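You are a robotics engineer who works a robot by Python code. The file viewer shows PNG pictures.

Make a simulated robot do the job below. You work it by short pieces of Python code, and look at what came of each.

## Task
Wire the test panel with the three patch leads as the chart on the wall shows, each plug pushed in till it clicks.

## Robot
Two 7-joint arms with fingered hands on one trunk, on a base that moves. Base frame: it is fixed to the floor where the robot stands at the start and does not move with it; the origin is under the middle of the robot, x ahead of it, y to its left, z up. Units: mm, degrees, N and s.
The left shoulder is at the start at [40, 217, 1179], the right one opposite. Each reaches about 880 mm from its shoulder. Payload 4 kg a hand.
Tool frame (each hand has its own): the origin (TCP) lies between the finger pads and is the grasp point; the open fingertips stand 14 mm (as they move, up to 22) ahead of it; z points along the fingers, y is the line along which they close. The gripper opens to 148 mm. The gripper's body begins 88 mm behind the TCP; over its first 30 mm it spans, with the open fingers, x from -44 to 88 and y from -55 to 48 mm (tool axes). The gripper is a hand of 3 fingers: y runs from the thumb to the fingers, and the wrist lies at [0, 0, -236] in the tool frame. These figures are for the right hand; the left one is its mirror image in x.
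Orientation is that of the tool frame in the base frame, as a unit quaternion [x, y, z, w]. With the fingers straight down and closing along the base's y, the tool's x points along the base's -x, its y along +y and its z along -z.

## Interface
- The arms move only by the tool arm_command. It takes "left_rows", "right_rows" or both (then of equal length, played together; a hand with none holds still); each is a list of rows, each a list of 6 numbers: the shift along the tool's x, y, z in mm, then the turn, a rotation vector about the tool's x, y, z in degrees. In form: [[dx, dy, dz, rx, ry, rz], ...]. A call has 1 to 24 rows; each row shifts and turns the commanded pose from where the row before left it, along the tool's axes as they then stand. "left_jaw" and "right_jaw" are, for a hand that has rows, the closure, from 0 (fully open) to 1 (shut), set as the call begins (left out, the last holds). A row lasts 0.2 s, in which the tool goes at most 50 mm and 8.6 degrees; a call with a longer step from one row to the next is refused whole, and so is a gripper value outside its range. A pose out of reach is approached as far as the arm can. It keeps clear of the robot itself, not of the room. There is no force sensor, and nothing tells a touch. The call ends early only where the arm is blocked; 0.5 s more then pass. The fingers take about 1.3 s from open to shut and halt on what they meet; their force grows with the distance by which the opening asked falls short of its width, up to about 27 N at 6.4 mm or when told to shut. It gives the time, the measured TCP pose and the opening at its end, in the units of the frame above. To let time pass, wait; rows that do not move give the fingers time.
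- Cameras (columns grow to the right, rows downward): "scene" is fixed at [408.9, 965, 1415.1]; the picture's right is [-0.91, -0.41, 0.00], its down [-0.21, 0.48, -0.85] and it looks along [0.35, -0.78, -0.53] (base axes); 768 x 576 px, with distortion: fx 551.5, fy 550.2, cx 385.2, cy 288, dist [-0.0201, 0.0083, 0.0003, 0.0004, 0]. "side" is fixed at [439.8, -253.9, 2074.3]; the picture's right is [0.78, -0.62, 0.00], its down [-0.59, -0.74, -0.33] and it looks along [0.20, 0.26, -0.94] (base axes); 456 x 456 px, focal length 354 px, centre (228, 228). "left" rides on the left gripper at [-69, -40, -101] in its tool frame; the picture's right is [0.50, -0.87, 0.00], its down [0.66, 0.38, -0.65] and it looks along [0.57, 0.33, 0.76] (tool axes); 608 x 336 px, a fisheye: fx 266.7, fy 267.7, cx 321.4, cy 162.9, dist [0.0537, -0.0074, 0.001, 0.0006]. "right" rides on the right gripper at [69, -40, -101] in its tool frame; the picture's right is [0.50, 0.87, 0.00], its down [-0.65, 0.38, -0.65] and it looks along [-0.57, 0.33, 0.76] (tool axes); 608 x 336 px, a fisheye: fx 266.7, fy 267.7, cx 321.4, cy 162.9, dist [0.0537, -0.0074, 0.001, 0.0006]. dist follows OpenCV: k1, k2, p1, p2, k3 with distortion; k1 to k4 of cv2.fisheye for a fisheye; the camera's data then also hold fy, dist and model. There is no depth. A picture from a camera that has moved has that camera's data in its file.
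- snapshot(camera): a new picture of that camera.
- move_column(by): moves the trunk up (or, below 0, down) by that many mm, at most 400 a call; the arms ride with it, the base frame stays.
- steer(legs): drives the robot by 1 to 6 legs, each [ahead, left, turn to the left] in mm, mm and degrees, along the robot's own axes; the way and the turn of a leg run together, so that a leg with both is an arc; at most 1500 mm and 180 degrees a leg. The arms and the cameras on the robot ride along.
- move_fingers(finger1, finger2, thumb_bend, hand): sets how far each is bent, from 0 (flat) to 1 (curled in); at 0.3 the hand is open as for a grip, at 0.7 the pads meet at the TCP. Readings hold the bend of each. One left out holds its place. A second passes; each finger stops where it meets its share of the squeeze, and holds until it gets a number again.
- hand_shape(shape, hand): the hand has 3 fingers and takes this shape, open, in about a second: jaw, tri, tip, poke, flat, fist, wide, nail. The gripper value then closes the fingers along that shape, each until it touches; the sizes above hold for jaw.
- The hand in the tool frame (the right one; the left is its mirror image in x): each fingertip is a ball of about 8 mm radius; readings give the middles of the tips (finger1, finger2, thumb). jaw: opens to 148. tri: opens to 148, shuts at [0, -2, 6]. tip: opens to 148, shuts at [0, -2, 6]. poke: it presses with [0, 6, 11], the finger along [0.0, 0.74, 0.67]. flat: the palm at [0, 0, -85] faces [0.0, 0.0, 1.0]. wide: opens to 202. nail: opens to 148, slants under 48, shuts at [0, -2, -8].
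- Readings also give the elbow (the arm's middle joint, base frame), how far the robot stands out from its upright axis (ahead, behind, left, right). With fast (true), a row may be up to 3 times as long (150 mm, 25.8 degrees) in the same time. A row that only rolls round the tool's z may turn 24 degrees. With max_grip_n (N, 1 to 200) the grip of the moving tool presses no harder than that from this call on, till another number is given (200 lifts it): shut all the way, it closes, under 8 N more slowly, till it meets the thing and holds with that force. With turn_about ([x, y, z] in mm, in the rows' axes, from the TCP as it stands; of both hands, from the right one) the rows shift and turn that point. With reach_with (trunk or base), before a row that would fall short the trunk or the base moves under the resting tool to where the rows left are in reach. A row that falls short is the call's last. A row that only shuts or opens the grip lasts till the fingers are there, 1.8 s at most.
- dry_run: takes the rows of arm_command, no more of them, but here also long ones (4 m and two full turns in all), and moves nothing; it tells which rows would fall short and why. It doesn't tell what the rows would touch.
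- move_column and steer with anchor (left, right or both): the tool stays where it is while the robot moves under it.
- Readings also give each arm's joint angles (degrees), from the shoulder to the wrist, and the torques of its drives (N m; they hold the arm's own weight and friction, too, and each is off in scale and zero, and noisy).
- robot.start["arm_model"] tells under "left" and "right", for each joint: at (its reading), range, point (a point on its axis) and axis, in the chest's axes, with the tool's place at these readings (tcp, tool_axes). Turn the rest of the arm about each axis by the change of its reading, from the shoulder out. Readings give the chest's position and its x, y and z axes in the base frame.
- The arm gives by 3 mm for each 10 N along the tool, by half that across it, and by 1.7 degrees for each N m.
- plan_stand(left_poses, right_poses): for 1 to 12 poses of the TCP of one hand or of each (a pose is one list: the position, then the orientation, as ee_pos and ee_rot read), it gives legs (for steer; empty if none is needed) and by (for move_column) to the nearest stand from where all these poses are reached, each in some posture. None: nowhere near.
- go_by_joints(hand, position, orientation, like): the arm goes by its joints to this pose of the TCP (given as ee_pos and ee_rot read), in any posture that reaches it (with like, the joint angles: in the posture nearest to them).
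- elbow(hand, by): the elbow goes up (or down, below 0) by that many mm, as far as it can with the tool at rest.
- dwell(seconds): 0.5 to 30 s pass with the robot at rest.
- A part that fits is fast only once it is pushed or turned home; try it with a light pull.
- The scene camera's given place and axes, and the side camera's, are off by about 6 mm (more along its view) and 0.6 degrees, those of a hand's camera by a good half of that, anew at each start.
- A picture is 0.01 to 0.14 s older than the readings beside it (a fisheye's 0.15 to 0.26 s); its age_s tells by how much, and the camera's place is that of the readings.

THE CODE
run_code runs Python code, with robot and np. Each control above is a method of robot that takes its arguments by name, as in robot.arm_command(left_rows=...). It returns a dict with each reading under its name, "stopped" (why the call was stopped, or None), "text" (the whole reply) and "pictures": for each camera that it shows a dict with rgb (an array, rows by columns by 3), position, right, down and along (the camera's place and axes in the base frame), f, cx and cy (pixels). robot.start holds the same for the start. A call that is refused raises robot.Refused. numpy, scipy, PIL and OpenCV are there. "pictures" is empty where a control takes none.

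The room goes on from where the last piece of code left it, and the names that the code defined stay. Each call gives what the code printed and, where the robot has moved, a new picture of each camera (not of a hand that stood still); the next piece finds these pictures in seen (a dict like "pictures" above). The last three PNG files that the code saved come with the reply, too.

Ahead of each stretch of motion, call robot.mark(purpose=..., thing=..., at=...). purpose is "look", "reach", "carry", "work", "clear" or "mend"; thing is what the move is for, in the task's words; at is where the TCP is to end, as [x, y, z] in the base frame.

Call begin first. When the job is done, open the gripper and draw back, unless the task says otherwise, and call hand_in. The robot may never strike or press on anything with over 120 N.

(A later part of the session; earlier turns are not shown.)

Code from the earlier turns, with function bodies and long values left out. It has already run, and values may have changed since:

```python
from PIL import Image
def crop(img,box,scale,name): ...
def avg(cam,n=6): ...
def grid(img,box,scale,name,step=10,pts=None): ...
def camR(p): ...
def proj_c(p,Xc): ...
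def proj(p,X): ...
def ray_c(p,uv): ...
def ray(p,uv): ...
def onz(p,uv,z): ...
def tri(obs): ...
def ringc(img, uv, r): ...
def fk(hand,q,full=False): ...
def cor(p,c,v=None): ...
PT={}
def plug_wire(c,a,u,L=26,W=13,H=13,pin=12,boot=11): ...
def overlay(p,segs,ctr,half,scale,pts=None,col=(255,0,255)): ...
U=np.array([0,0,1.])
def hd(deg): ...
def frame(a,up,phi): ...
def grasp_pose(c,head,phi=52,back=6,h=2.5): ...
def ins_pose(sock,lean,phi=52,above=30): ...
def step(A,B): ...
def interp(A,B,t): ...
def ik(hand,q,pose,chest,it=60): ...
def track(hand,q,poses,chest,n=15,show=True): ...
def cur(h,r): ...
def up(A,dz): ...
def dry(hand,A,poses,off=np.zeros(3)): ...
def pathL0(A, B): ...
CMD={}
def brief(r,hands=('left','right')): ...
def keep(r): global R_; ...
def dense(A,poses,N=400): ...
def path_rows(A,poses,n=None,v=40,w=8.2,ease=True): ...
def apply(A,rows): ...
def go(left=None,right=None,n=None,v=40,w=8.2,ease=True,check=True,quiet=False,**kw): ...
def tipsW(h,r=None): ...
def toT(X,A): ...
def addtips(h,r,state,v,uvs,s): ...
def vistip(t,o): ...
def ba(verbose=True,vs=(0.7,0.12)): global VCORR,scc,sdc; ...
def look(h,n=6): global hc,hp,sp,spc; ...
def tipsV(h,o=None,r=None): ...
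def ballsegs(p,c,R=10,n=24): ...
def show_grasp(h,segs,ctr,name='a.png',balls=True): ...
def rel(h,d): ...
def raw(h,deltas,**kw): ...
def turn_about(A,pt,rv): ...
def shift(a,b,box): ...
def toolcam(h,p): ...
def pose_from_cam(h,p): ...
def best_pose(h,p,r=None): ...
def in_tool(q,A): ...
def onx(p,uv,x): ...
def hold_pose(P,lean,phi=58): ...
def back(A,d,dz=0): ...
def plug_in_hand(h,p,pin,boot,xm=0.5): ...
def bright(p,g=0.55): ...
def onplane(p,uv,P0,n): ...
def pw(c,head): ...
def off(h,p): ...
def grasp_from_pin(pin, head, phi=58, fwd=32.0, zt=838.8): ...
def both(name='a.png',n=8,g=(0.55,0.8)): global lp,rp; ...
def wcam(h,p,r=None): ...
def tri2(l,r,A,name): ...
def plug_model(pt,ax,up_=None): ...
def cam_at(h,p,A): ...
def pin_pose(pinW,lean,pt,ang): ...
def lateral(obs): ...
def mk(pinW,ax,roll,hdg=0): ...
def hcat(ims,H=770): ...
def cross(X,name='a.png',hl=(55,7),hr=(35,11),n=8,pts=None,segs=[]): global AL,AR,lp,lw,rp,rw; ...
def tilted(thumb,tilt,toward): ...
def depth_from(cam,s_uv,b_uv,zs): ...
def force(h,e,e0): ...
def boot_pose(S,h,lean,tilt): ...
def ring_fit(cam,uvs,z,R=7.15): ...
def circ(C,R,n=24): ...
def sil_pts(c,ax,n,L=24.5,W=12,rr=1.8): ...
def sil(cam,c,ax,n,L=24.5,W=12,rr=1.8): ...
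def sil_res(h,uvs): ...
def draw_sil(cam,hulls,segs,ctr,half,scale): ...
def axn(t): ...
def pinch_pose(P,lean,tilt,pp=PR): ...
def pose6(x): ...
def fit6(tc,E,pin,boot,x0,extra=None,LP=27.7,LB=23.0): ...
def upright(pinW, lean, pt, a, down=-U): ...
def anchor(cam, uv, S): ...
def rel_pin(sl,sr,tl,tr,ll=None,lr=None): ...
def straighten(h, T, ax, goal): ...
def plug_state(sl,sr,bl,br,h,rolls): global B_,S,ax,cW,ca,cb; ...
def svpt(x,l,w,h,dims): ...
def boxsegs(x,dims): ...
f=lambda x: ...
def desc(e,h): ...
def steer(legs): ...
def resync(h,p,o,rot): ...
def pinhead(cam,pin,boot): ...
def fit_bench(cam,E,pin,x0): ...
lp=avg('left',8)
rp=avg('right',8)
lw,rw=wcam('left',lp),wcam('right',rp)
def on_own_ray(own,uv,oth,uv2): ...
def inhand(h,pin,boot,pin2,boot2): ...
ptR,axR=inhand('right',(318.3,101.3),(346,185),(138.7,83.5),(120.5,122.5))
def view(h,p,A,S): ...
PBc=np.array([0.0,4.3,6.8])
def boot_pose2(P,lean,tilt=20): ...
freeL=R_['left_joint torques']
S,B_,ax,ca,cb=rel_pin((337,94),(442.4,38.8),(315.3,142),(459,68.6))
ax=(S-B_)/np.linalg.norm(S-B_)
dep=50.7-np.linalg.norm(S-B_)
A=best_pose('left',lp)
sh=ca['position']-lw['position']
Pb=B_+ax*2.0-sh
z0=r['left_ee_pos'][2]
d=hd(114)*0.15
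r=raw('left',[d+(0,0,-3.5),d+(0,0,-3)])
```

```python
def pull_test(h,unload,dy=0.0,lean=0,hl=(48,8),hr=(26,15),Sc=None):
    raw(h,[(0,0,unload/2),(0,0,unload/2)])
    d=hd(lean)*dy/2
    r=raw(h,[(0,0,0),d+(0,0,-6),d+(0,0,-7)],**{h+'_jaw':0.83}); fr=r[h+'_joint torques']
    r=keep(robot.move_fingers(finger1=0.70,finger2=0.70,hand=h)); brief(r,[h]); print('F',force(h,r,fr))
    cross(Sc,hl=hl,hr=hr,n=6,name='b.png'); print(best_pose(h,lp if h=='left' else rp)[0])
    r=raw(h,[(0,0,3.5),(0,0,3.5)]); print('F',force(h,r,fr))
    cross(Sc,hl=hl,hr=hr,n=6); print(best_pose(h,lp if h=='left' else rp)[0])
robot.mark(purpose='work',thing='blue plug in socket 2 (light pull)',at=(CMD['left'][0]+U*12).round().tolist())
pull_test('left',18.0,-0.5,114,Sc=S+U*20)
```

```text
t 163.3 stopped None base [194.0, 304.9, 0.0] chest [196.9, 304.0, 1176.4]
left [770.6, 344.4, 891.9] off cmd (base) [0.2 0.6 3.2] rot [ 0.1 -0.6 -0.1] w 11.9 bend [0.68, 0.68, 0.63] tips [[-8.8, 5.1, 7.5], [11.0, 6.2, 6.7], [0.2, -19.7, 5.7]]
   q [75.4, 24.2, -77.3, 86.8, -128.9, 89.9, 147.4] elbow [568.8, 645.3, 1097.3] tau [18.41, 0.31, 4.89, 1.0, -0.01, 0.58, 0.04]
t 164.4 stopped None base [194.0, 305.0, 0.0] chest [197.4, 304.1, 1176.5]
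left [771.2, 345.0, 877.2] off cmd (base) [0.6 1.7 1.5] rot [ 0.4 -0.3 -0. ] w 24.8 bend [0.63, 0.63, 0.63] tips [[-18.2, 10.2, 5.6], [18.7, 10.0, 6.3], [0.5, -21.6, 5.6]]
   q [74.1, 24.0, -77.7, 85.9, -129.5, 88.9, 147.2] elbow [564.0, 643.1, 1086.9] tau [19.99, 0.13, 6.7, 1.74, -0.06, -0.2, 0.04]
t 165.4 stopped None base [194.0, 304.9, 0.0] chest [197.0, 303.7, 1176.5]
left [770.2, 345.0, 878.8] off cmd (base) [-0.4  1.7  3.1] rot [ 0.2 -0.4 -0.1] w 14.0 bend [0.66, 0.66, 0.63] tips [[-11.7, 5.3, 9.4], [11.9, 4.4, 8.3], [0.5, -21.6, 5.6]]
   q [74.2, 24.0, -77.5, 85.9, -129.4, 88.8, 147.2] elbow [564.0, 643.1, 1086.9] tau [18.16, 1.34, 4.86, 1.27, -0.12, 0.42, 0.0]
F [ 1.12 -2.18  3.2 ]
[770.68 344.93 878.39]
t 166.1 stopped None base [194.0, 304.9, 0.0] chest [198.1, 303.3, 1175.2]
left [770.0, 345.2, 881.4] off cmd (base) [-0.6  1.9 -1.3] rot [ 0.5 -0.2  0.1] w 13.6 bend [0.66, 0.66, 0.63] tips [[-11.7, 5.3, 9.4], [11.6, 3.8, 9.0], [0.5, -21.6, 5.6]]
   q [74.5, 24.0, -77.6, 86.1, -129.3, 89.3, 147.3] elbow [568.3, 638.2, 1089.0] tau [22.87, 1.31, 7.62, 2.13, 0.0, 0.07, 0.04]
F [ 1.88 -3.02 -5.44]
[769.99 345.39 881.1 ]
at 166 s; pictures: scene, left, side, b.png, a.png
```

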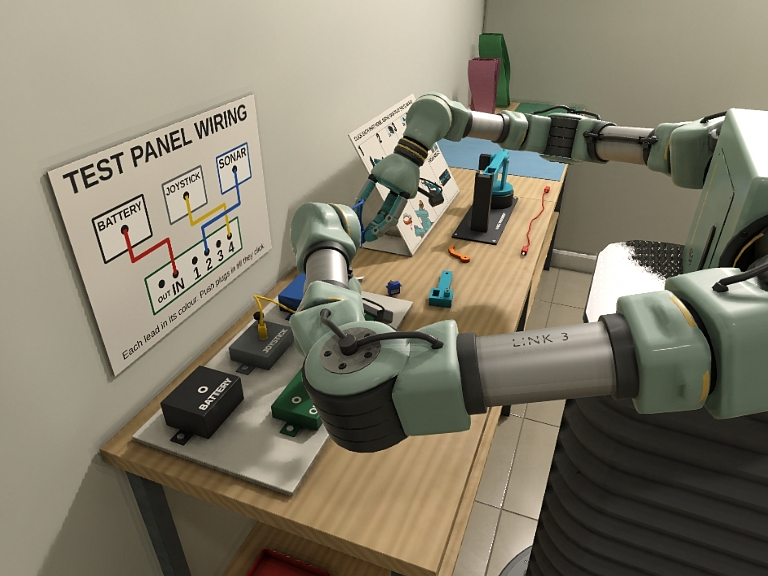

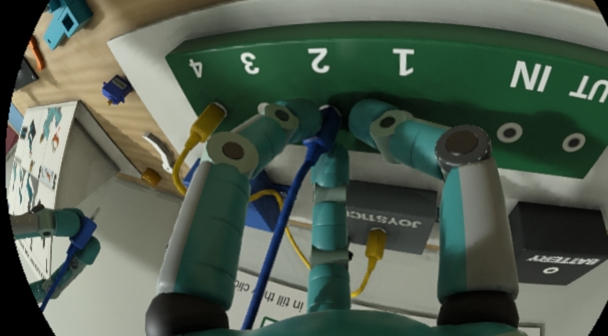

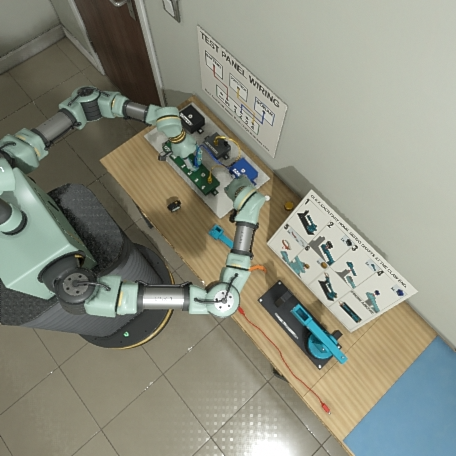

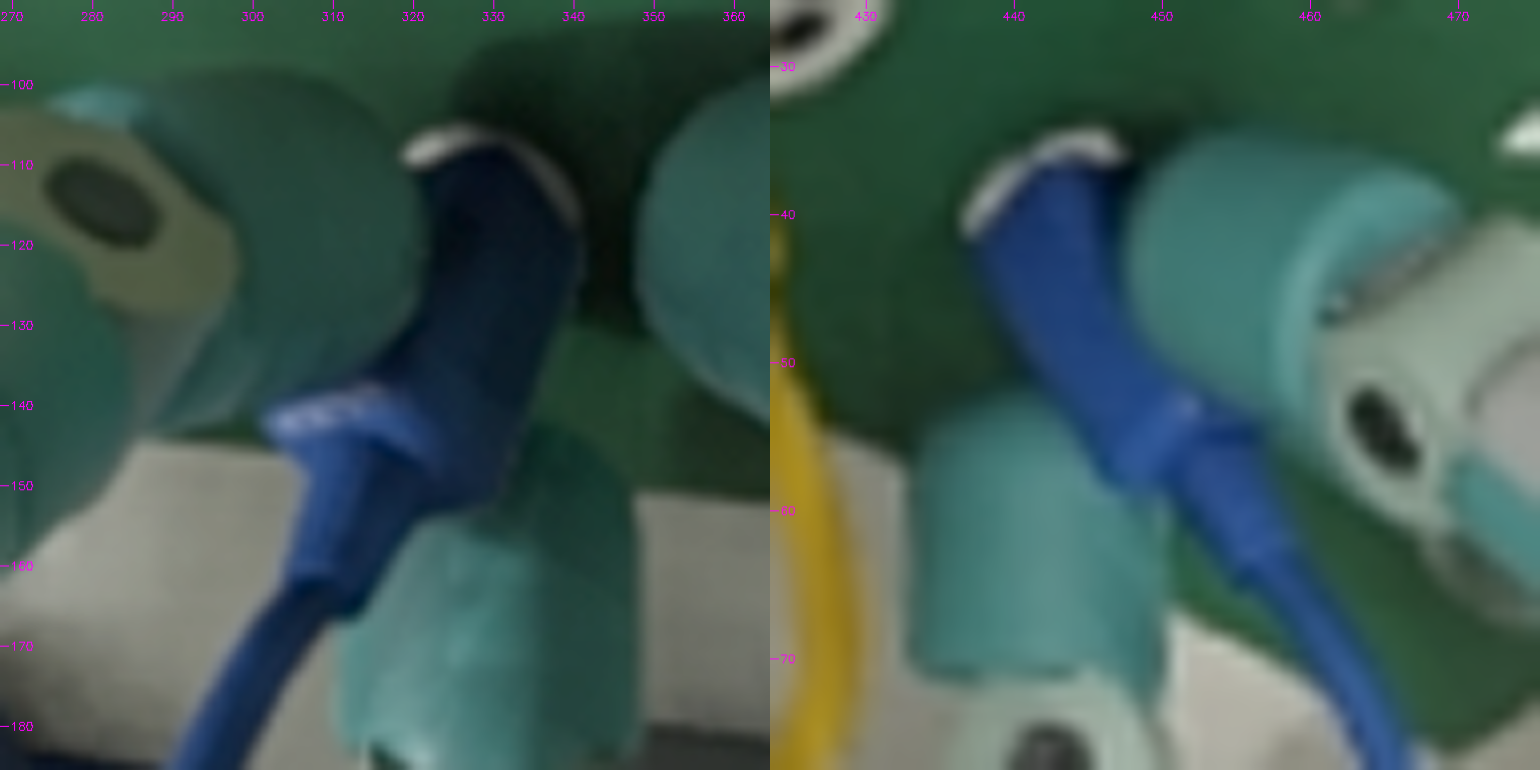

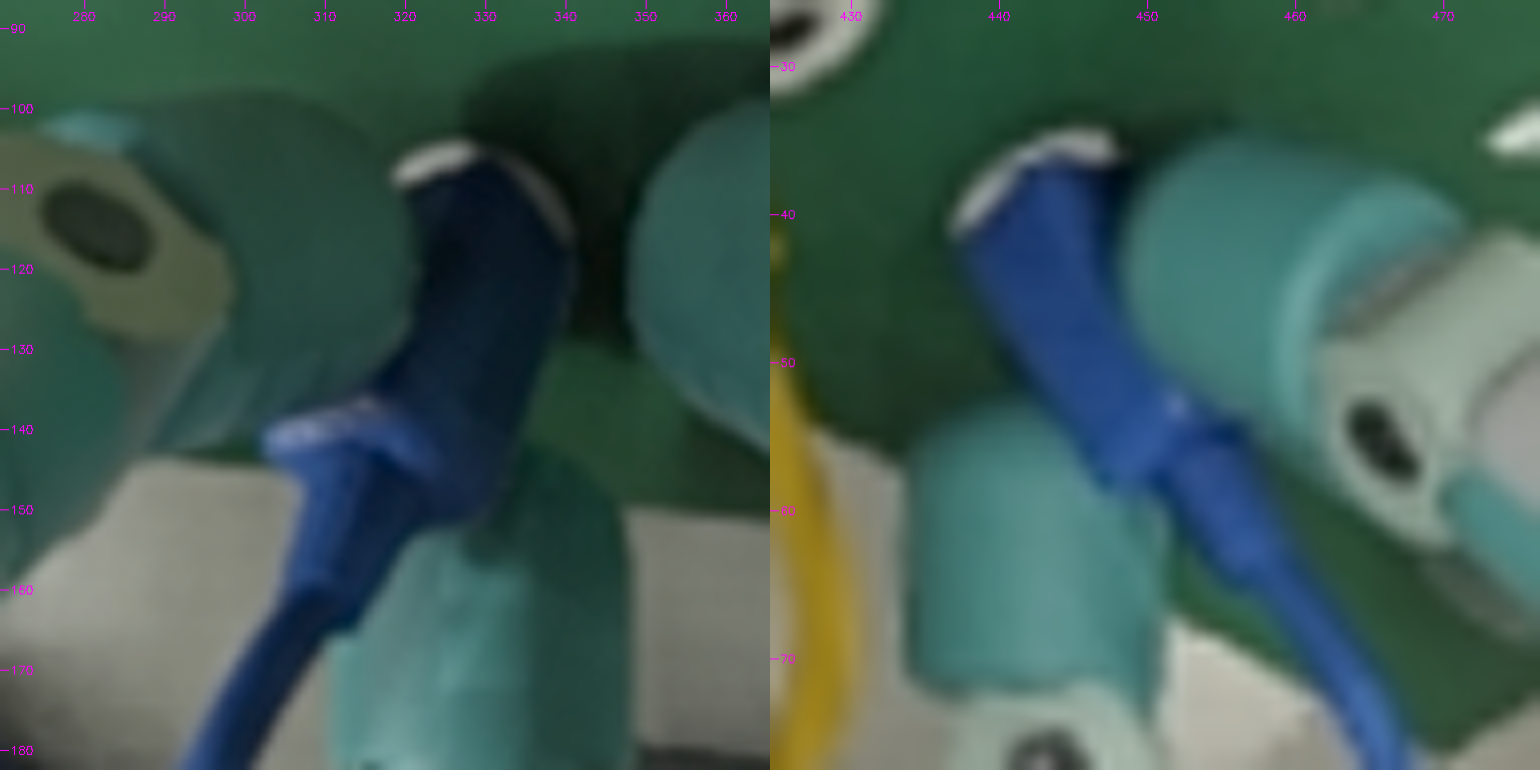

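```python
ch=np.array(R_['chest position']); SS=np.array(PT['son'])+[-0.8,-0.8,0.5]
for P,th,ti in [((790,440,960),90,28),((785,430,955),95,30),((790,425,950),85,30),((800,420,950),80,30)]:
    A=(np.array(P,float),frame(-U,hd(th),90-ti)); print(P,th,ti,view('left',lp,A,SS)); track('left',R_['left_joint angles'],[A],ch)
for lean in(-105,-115):
    H=upright(SS+U*14,lean,ptR,axR); print(lean,view('right',rp,H,SS)); track('right',R_['right_joint angles'],[H,boot_pose2(SS+U*44,lean,22),boot_pose2(SS+U*14,lean,22)],ch)
a=grid(bright(lp,0.6)['rgb'],(55,195,115,275),11,None,5); b=grid(bright(rp,0.6)['rgb'],(280,85,380,195),8,None)
Image.fromarray(hcat([a,b],880)).save('a.png')
```

```text
(790, 440, 960) 90 28 px [[269.0, 162.0], [253.0, 187.0]] dist 396 elev 25 head -60
left [790. 440. 960.] q [  81.   33.  -75.   72. -107.   96.   98.] err 0.0 worst 0.3 elbow [ 553.  695. 1136.] wrist [ 790.  551. 1168.]
(785, 430, 955) 95 30 px [[266.0, 154.0], [249.0, 179.0]] dist 388 elev 24 head -57
left [785. 430. 955.] q [  78.   34.  -72.   77. -108.   92.  107.] err 0.2 worst 0.2 elbow [ 546.  704. 1122.] wrist [ 775.  548. 1159.]
(790, 425, 950) 85 30 px [[289.0, 172.0], [273.0, 198.0]] dist 382 elev 24 head -60
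left [790. 425. 950.] q [  80.   31.  -75.   68. -105.   97.   91.] err 0.0 worst 0.3 elbow [ 559.  682. 1130.] wrist [ 800.  542. 1154.]
(800, 420, 950) 80 30 px [[298.0, 175.0], [283.0, 201.0]] dist 374 elev 25 head -63
left [800. 420. 950.] q [  82.   27.  -77.   60. -104.  100.   81.] err 0.0 worst 0.3 elbow [ 570.  659. 1137.] wrist [ 820.  536. 1154.]
-105 px [[312.0, 81.0], [335.0, 151.0]] dist 160 elev 31 head 22
right [892. 202. 911.] q [  70.   27.  -68.   75. -134.   70.  136.] err 0.2 worst 0.2 elbow [ 555.  -53. 1072.] wrist [ 776.  116. 1097.]
right [901. 205. 913.] q [  85.    2.  -75.   11. -114.   94.   83.] err 1.1 worst 1.1 elbow [ 598.  106. 1151.] wrist [ 877.  120. 1132.]
right [901. 205. 883.] q [  82.    2.  -77.   12. -110.   90.   84.] err 3.5 worst 3.5 elbow [ 596.  120. 1137.] wrist [ 873.  120. 1102.]
-115 px [[312.0, 81.0], [335.0, 151.0]] dist 160 elev 31 head 12
right [891. 204. 911.] q [  70.   26.  -69.   79. -145.   74.  152.] err 0.2 worst 0.3 elbow [ 556.  -49. 1070.] wrist [ 761.  139. 1097.]
right [900. 206. 913.] q [  81.   11.  -72.   35. -120.   91.  109.] err 0.0 worst 0.0 elbow [ 595.   48. 1131.] wrist [ 863.  126. 1132.]
right [900. 206. 883.] q [  79.   10.  -71.   32. -120.   88.  108.] err 0.0 worst 0.0 elbow [ 593.   55. 1116.] wrist [ 863.  126. 1102.]
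at 166 s; pictures: a.png
```

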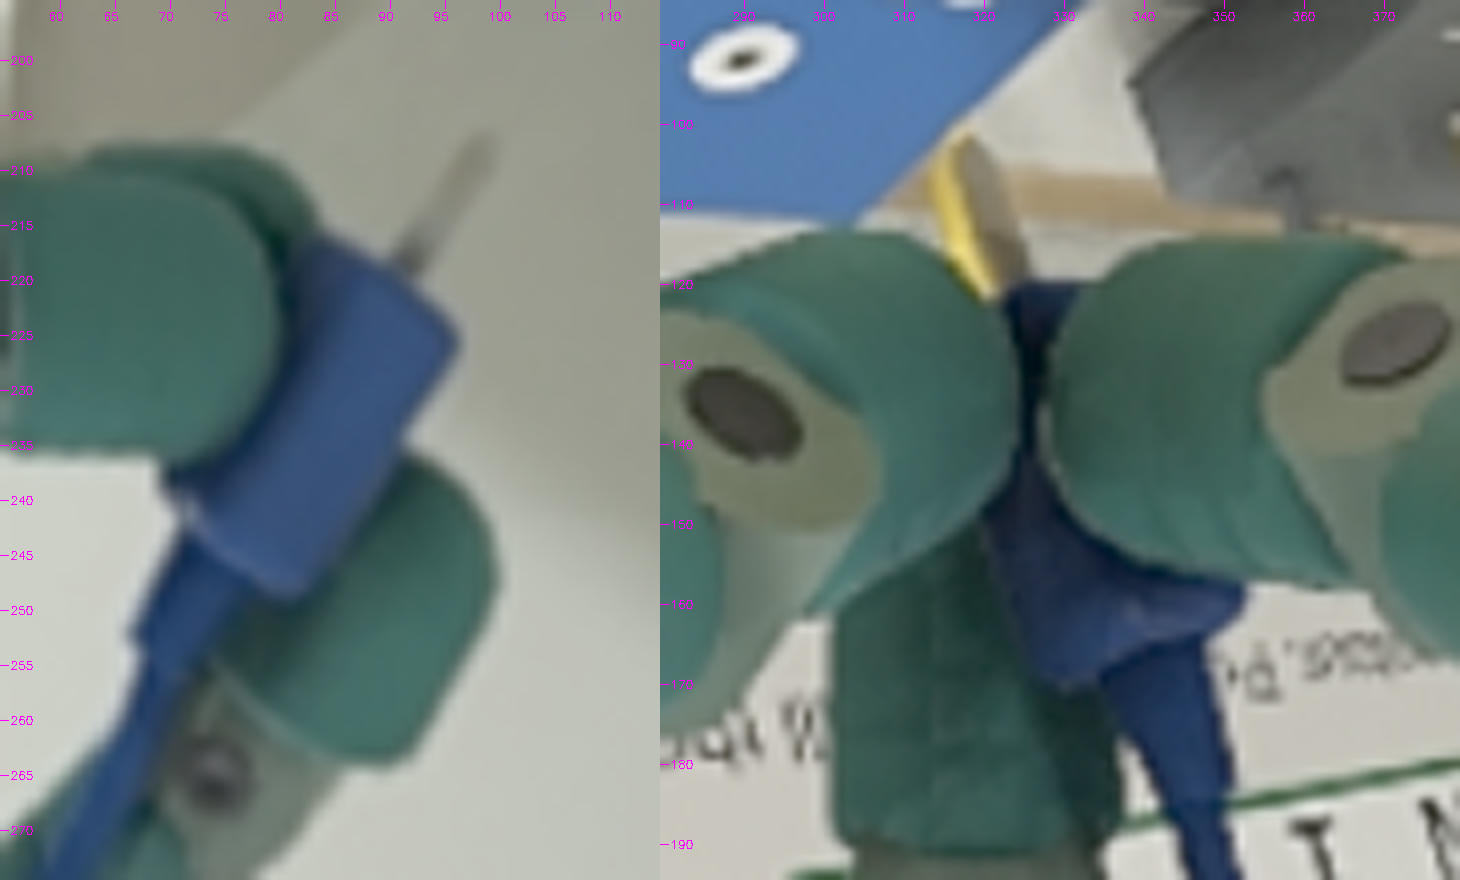

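```python
lw,rw=wcam('left',lp),wcam('right',rp); AL=best_pose('left',lp); AR=best_pose('right',rp)
ptR2,axR2=inhand('right',(318,101.3),(346,185),(99,206.7),(70.3,254.5))
ptR=(ptR+ptR2)/2; axR=(axR+axR2); axR/=np.linalg.norm(axR)
W=(np.array([812,412,950.]),frame(-U,hd(85),90-22)); print(view('left',lp,W,SS))
A0=CMD['left']; oR=np.array([-0.8,2.5,3.0])
H=upright(SS+U*14-oR,-115,ptR,axR)
rowsL=[step(A0,up(A0,1.5)).round(3).tolist(),step(A0,up(A0,5)).round(3).tolist()]; A1=apply(A0,rowsL)
rowsL+=[np.round(x,3).tolist() for x in path_rows(A1,[(A1[0]+hd(114)*30+U*22,A1[1]),(np.array([775,402,935.]),interp(A1,W,0.5)[1]),W],9,24,8.2)]
rowsR=[[0]*6]*2+[np.round(x,3).tolist() for x in path_rows(CMD['right'],[up(H,35),H],len(rowsL)-2,24,8.2)]
t=robot.dry_run(left_rows=rowsL,right_rows=rowsR)['text']; print(len(rowsL),len(rowsR),t)
if t.startswith('every') and len(rowsL)==len(rowsR):
    robot.mark(purpose='carry',thing='blue plug to the SONAR socket',at=H[0].round().tolist())
    r=keep(robot.arm_command(left_rows=rowsL,right_rows=rowsR,left_jaw=0.6)); CMD['left']=apply(A0,rowsL); CMD['right']=apply(CMD['right'],rowsR); brief(r)
    freeR=R_['right_joint torques']; cross(SS+U*24,hl=(28,14),hr=(60,6),n=8); print(off('right',rp))
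```

```text
right pin [ 5.7 -6.7 33.7] boot [-11.5  20.2  -4.3] len 49.7 axis [ 0.35 -0.54  0.77] miss 1.6 0.3 ang 35.3 world axis [-0.02 -0.03 -1.  ]
   f1 s -0.7 n 4.7 side 12.2
   f2 s -3.8 n 1.8 side -12.0
   th s 5.8 n 18.1 side 2.4
px [[269.0, 177.0], [254.0, 205.0]] dist 359 elev 28 head -61
11 11 every row is in reach
left fingertips at the last pose, as now bent (base frame): [[798.0, 407.0, 945.0], [822.0, 406.0, 944.0], [812.0, 431.0, 938.0]]
right fingertips at the last pose, as now bent (base frame): [[891.0, 216.0, 908.0], [911.0, 204.0, 911.0], [890.0, 200.0, 902.0]]
t 168.8 stopped None base [194.0, 304.9, 0.0] chest [199.1, 305.0, 1178.3]
left [810.0, 413.4, 951.5] off cmd (base) [-2.   1.4  1.5] rot [ 0.3 -0.   0.1] w 58.7 bend [0.54, 0.54, 0.54] tips [[-32.2, 19.3, 5.7], [31.7, 19.5, 6.0], [-0.7, -38.0, 6.4]]
   q [85.4, 24.7, -80.5, 63.1, -109.7, 99.5, 91.7] elbow [575.9, 645.6, 1157.6] tau [22.77, 0.14, 5.94, 0.51, 0.14, -0.01, 0.0]
right [891.8, 206.1, 912.4] off cmd (base) [0.6 4.4 5. ] rot [-0.2 -0.1  0.5] w 2.3 bend [0.69, 0.63, 0.69] tips [[7.3, 7.3, 5.8], [-16.5, 6.5, 11.9], [0.3, -9.1, 5.8]]
   q [70.1, 27.2, -69.9, 81.8, -146.8, 73.1, 154.4] elbow [551.2, -52.5, 1070.3] tau [20.02, 0.83, 7.29, 2.17, -0.2, -0.56, -0.14]
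[-0.12  4.82  4.07]
at 169 s; pictures: scene, right, left, side, a.png
```

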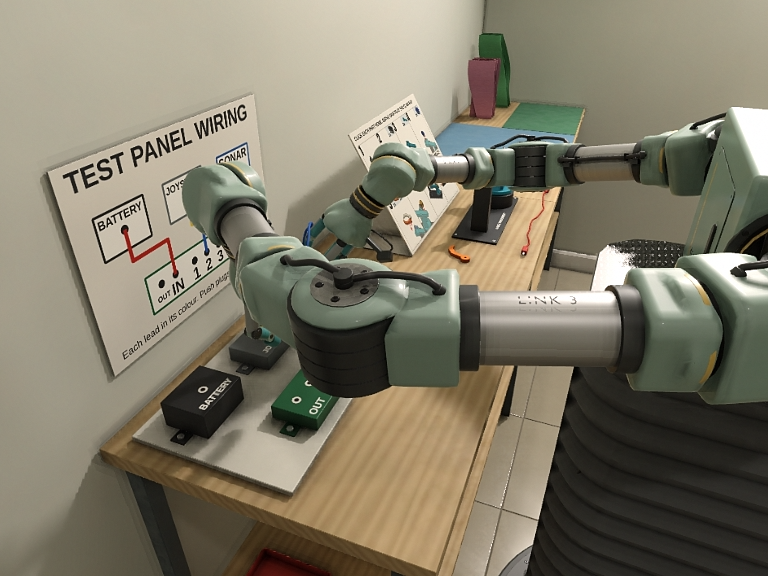

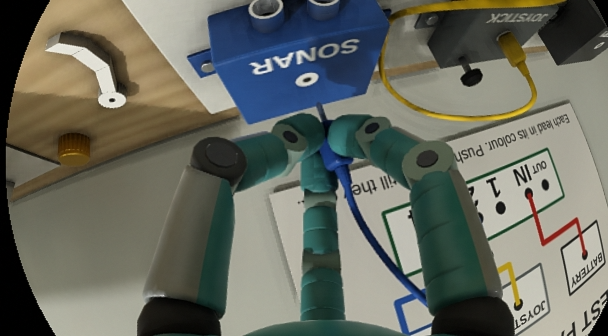

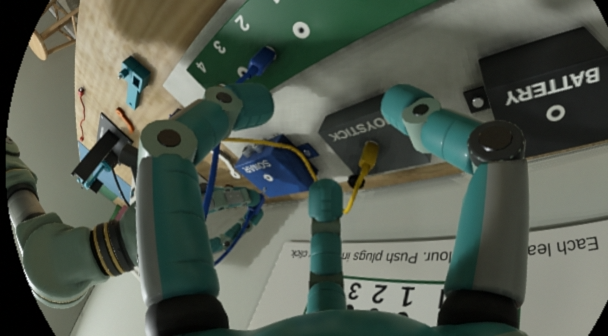

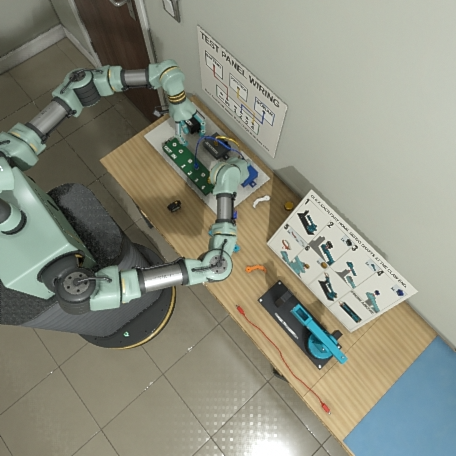

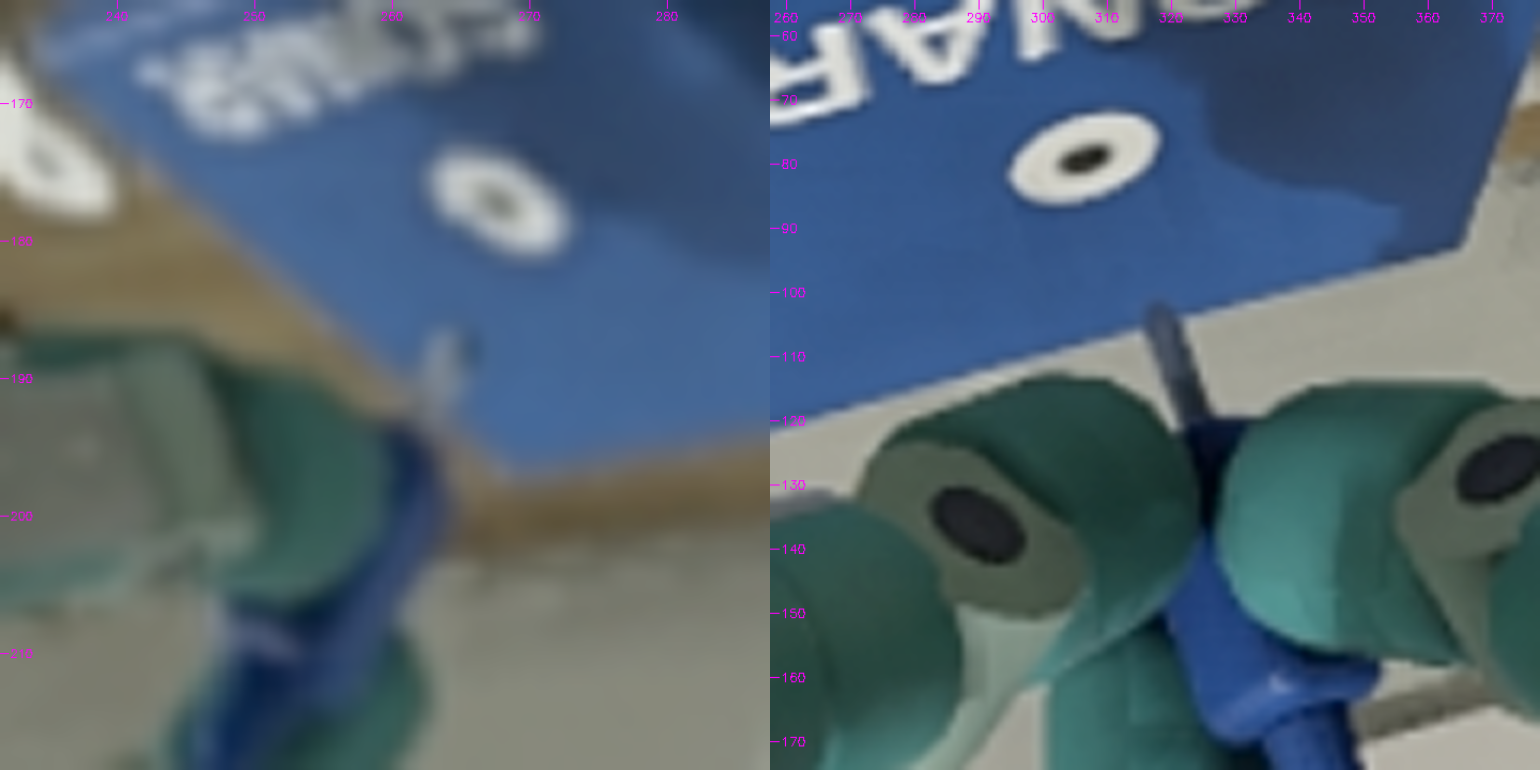

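```python
sl=ringc(lp['rgb'],(268,177),7)[0]; sr=ringc(rp['rgb'],(306,79),15)[0]; print(sl,sr)
S,T,ax,ca,cb=rel_pin(sl,sr,(265.2,186.3),(317.7,101.6),[(265.2,186.3),(248,218)],[(317.7,101.6),(345.5,185)])
nW=hd(-115); ims=[]
for cam,h,s in((ca,28,14),(cb,60,6)):
    cc=T-ax*27.7; n=nW-ax*(nW@ax); ims.append(draw_sil(cam,[sil(cam,cc,ax,n/np.linalg.norm(n))],[(T,T-ax*50.7)],T+U*24,h,s))
Image.fromarray(hcat(ims)).save('a.png'); print('model axis',AR[1]@axR)
```

```text
[267.76 177.28] [306.53  79.09]
socket [901.9 211.2 865. ] [[0.0, -0.1], [0.0, 0.2]] tip-socket [ 1.78  2.55 14.63] [[-0.05, 0.27], [-0.01, -0.64]]
axis [ 0.01 -0.   -1.  ] slant 0.9
model axis [ 0.   -0.01 -1.  ]
at 169 s; pictures: a.png
```

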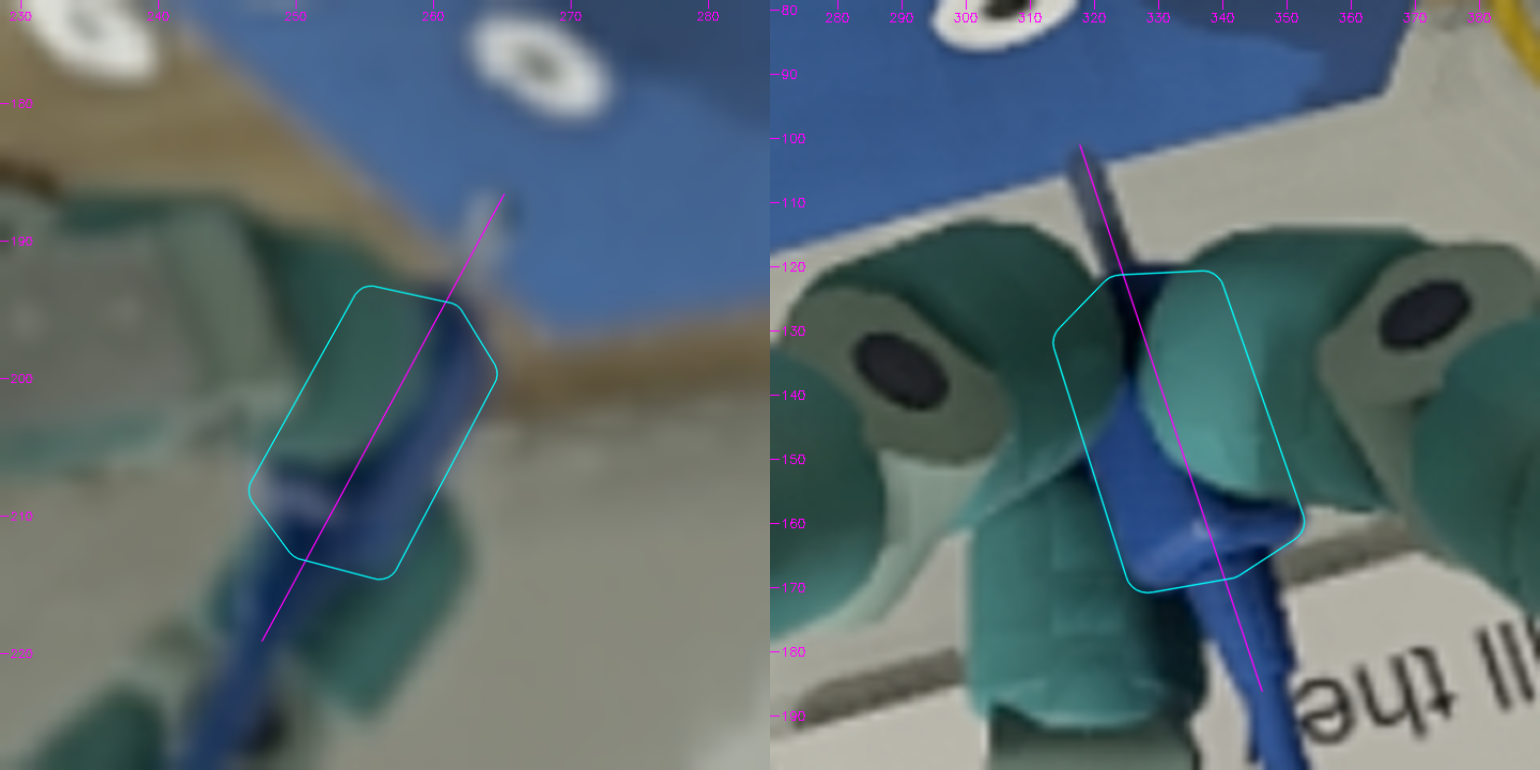

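```python
d=S+U*2.5-T+[0.2,0,0]
robot.mark(purpose='work',thing='blue plug into the SONAR socket',at=(CMD['right'][0]+d-U*10).round().tolist())
r=raw('right',[d*[0.6,0.6,0.45],d*[0.4,0.4,0.55]]); freeR=R_['right_joint torques']
cross(S+U*8,hl=(17,22),hr=(30,13),n=12); print(off('right',rp))
```

```text
t 169.7 stopped None base [194.0, 304.9, 0.0] chest [199.1, 305.0, 1178.3]
right [889.6, 203.0, 898.8] off cmd (base) [-0.   3.8  3.5] rot [-0.4 -0.2  0.5] w 2.3 bend [0.69, 0.63, 0.69] tips [[7.3, 7.3, 5.8], [-16.5, 6.5, 11.9], [0.3, -9.1, 5.8]]
   q [68.6, 27.4, -69.7, 81.7, -147.4, 71.9, 154.5] elbow [550.7, -52.8, 1063.4] tau [20.0, 0.92, 7.0, 2.35, -0.06, -0.51, -0.13]
[0.36 4.32 3.81]
at 170 s; pictures: scene, right, side, a.png
```

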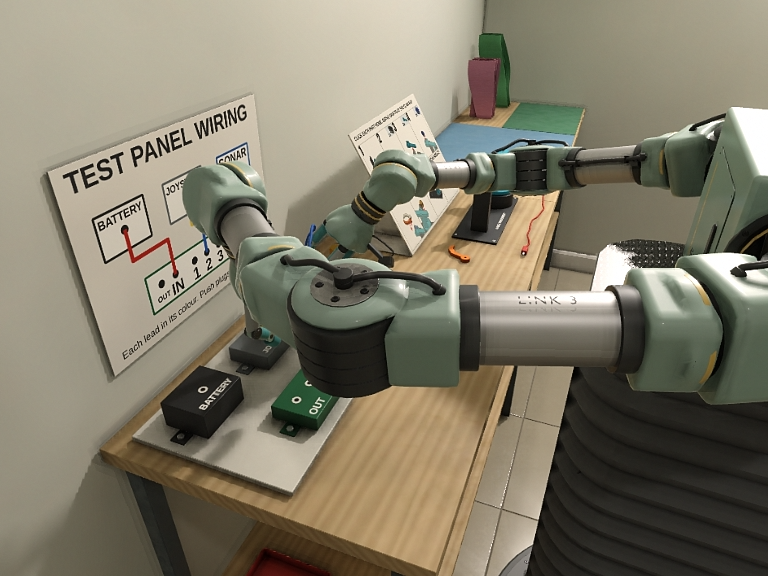

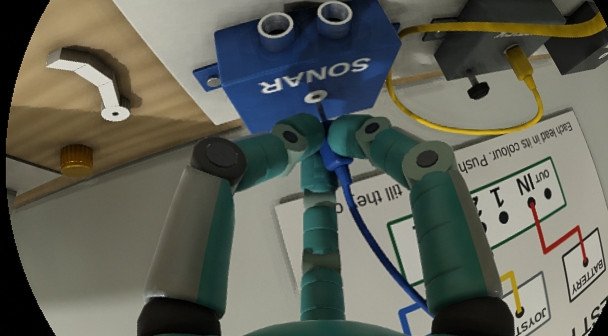

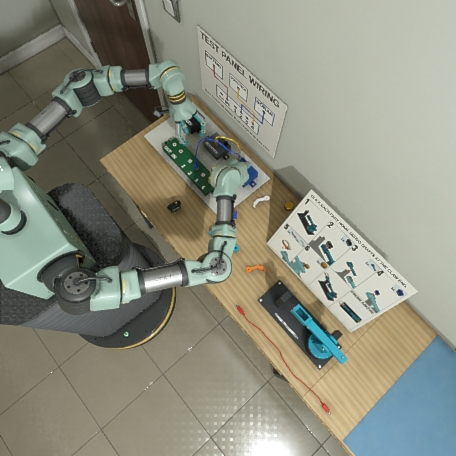

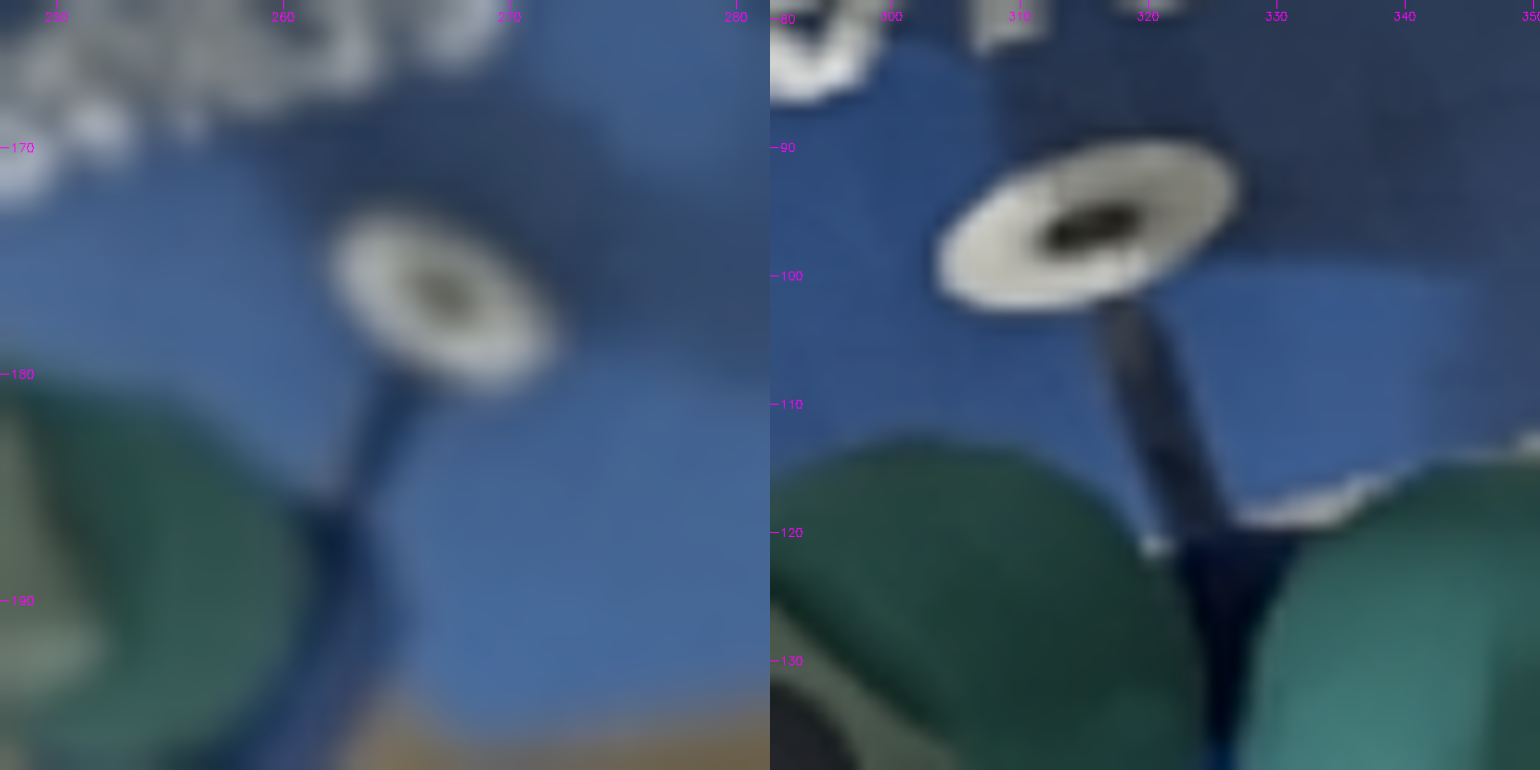

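```python
S,T,ax,ca,cb=rel_pin((267.0,176.6),(315.3,96.2),(265.5,179.3),(317.7,101.6))
d=S-T
r=raw('right',[(d[0],d[1],-1.5),(0,0,-4.5),(0,0,-5)]); print('F',force('right',r,freeR))
cross(S+U*22,hl=(26,15),hr=(55,7),n=8); print(off('right',rp),best_pose('right',rp)[0])
```

```text
socket [901.7 210.  864.7] [[0.1, -0.3], [-0.0, 0.7]] tip-socket [-0.27  0.13  4.29] [[0.07, -0.33], [-0.01, 0.81]]
t 170.8 stopped None base [194.0, 304.9, 0.0] chest [197.5, 304.7, 1177.2]
right [889.5, 203.4, 892.1] off cmd (base) [-0.4  4.3  7.8] rot [-0.2 -0.4  0.5] w 3.2 bend [0.69, 0.62, 0.69] tips [[5.5, 7.9, 6.0], [-17.6, 7.1, 12.2], [0.3, -9.1, 5.8]]
   q [67.6, 27.3, -69.5, 81.3, -147.8, 71.0, 154.7] elbow [549.9, -54.5, 1058.5] tau [17.71, 0.69, 5.66, 2.3, 0.01, -0.05, -0.02]
F [ 0.05 -0.32  3.22]
[-0.92  3.99  7.32] [889.   203.06 891.6 ]
at 171 s; pictures: scene, right, side, a.png
```

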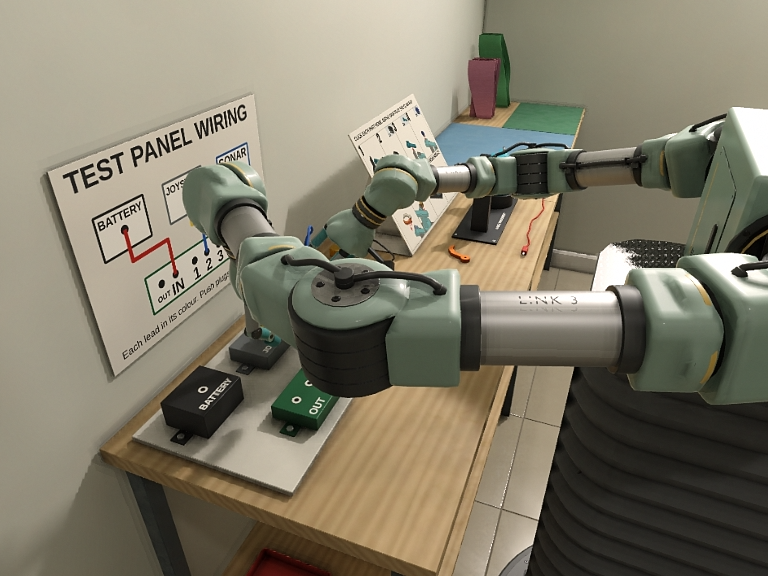

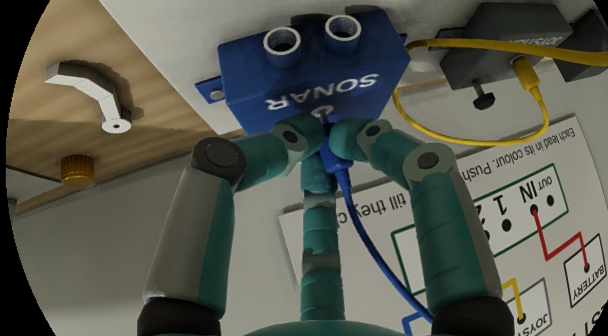

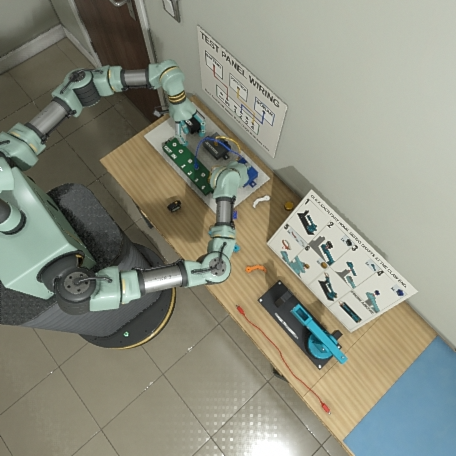

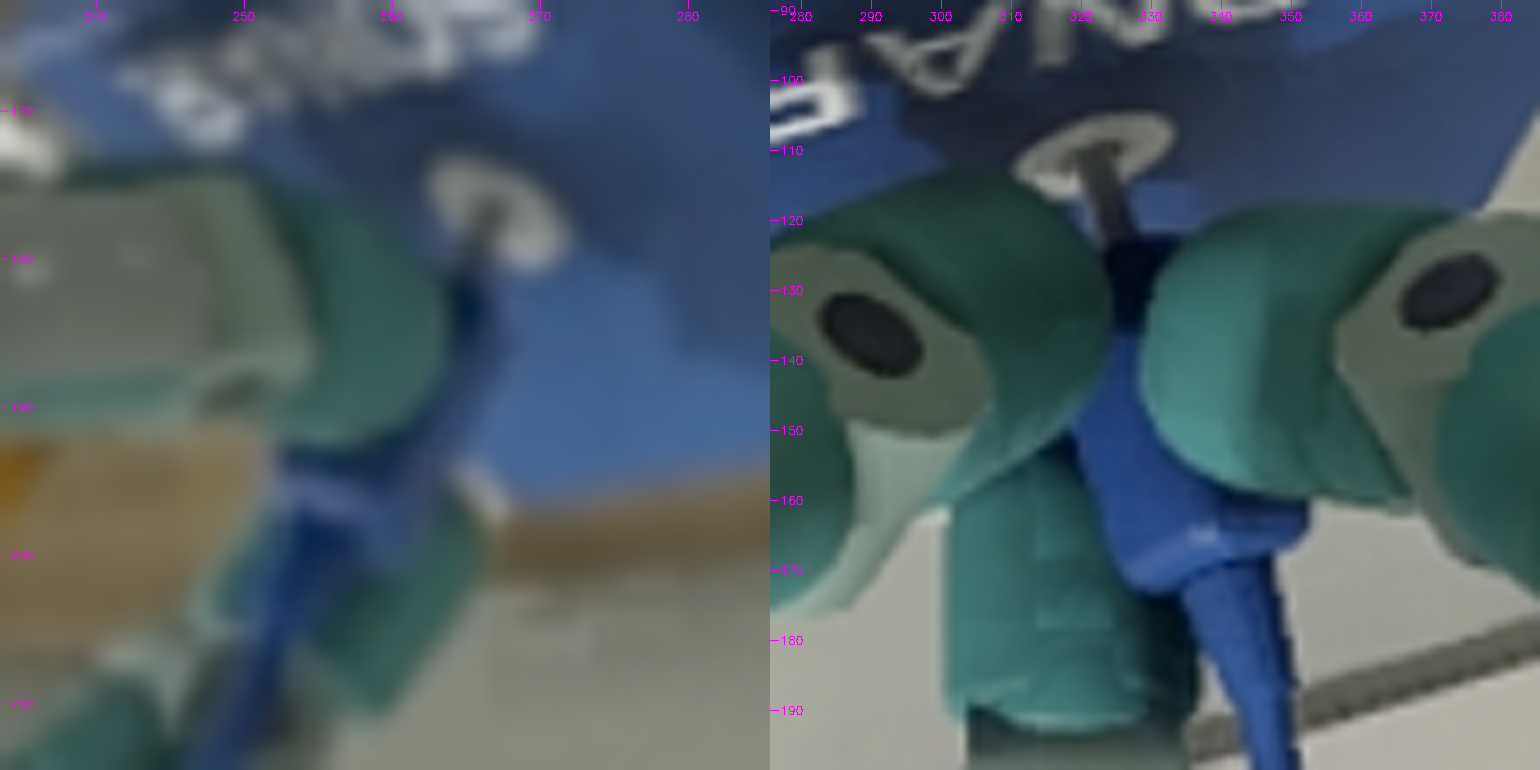

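```python
a=grid(bright(lp,0.6)['rgb'],(240,168,280,220),17,None,5); b=grid(bright(rp,0.6)['rgb'],(295,98,375,205),8,None,10)
Image.fromarray(hcat([a,b],880)).save('b.png')
plug_state((266.9,176.8),(322,110.3),(252.3,205),(346,187.5),'right',(-105,-118,-130))
```

```text
socket [901.3 210.9 866.1] [[-0.0, 0.0], [0.0, -0.0]] tip-socket [ 0.89 -0.45 44.82] [[0.03, -0.05], [-0.01, 0.14]]
depth 5.9 axis [-0.02  0.01 -1.  ] slant 1.3
-105 f1 s -1.1 n -0.4 side 11.2 height 23.1
-105 f2 s -4.3 n 6.0 side -11.7 height 25.8
-105 th s 5.9 n 15.8 side 8.9 height 16.1
-118 f1 s -1.1 n 2.1 side 11.0 height 23.1
-118 f2 s -4.3 n 3.2 side -12.7 height 25.8
-118 th s 5.9 n 17.4 side 5.1 height 16.1
-130 f1 s -1.1 n 4.4 side 10.3 height 23.1
-130 f2 s -4.3 n 0.5 side -13.1 height 25.8
-130 th s 5.9 n 18.1 side 1.4 height 16.1
at 171 s; pictures: b.png, a.png
```

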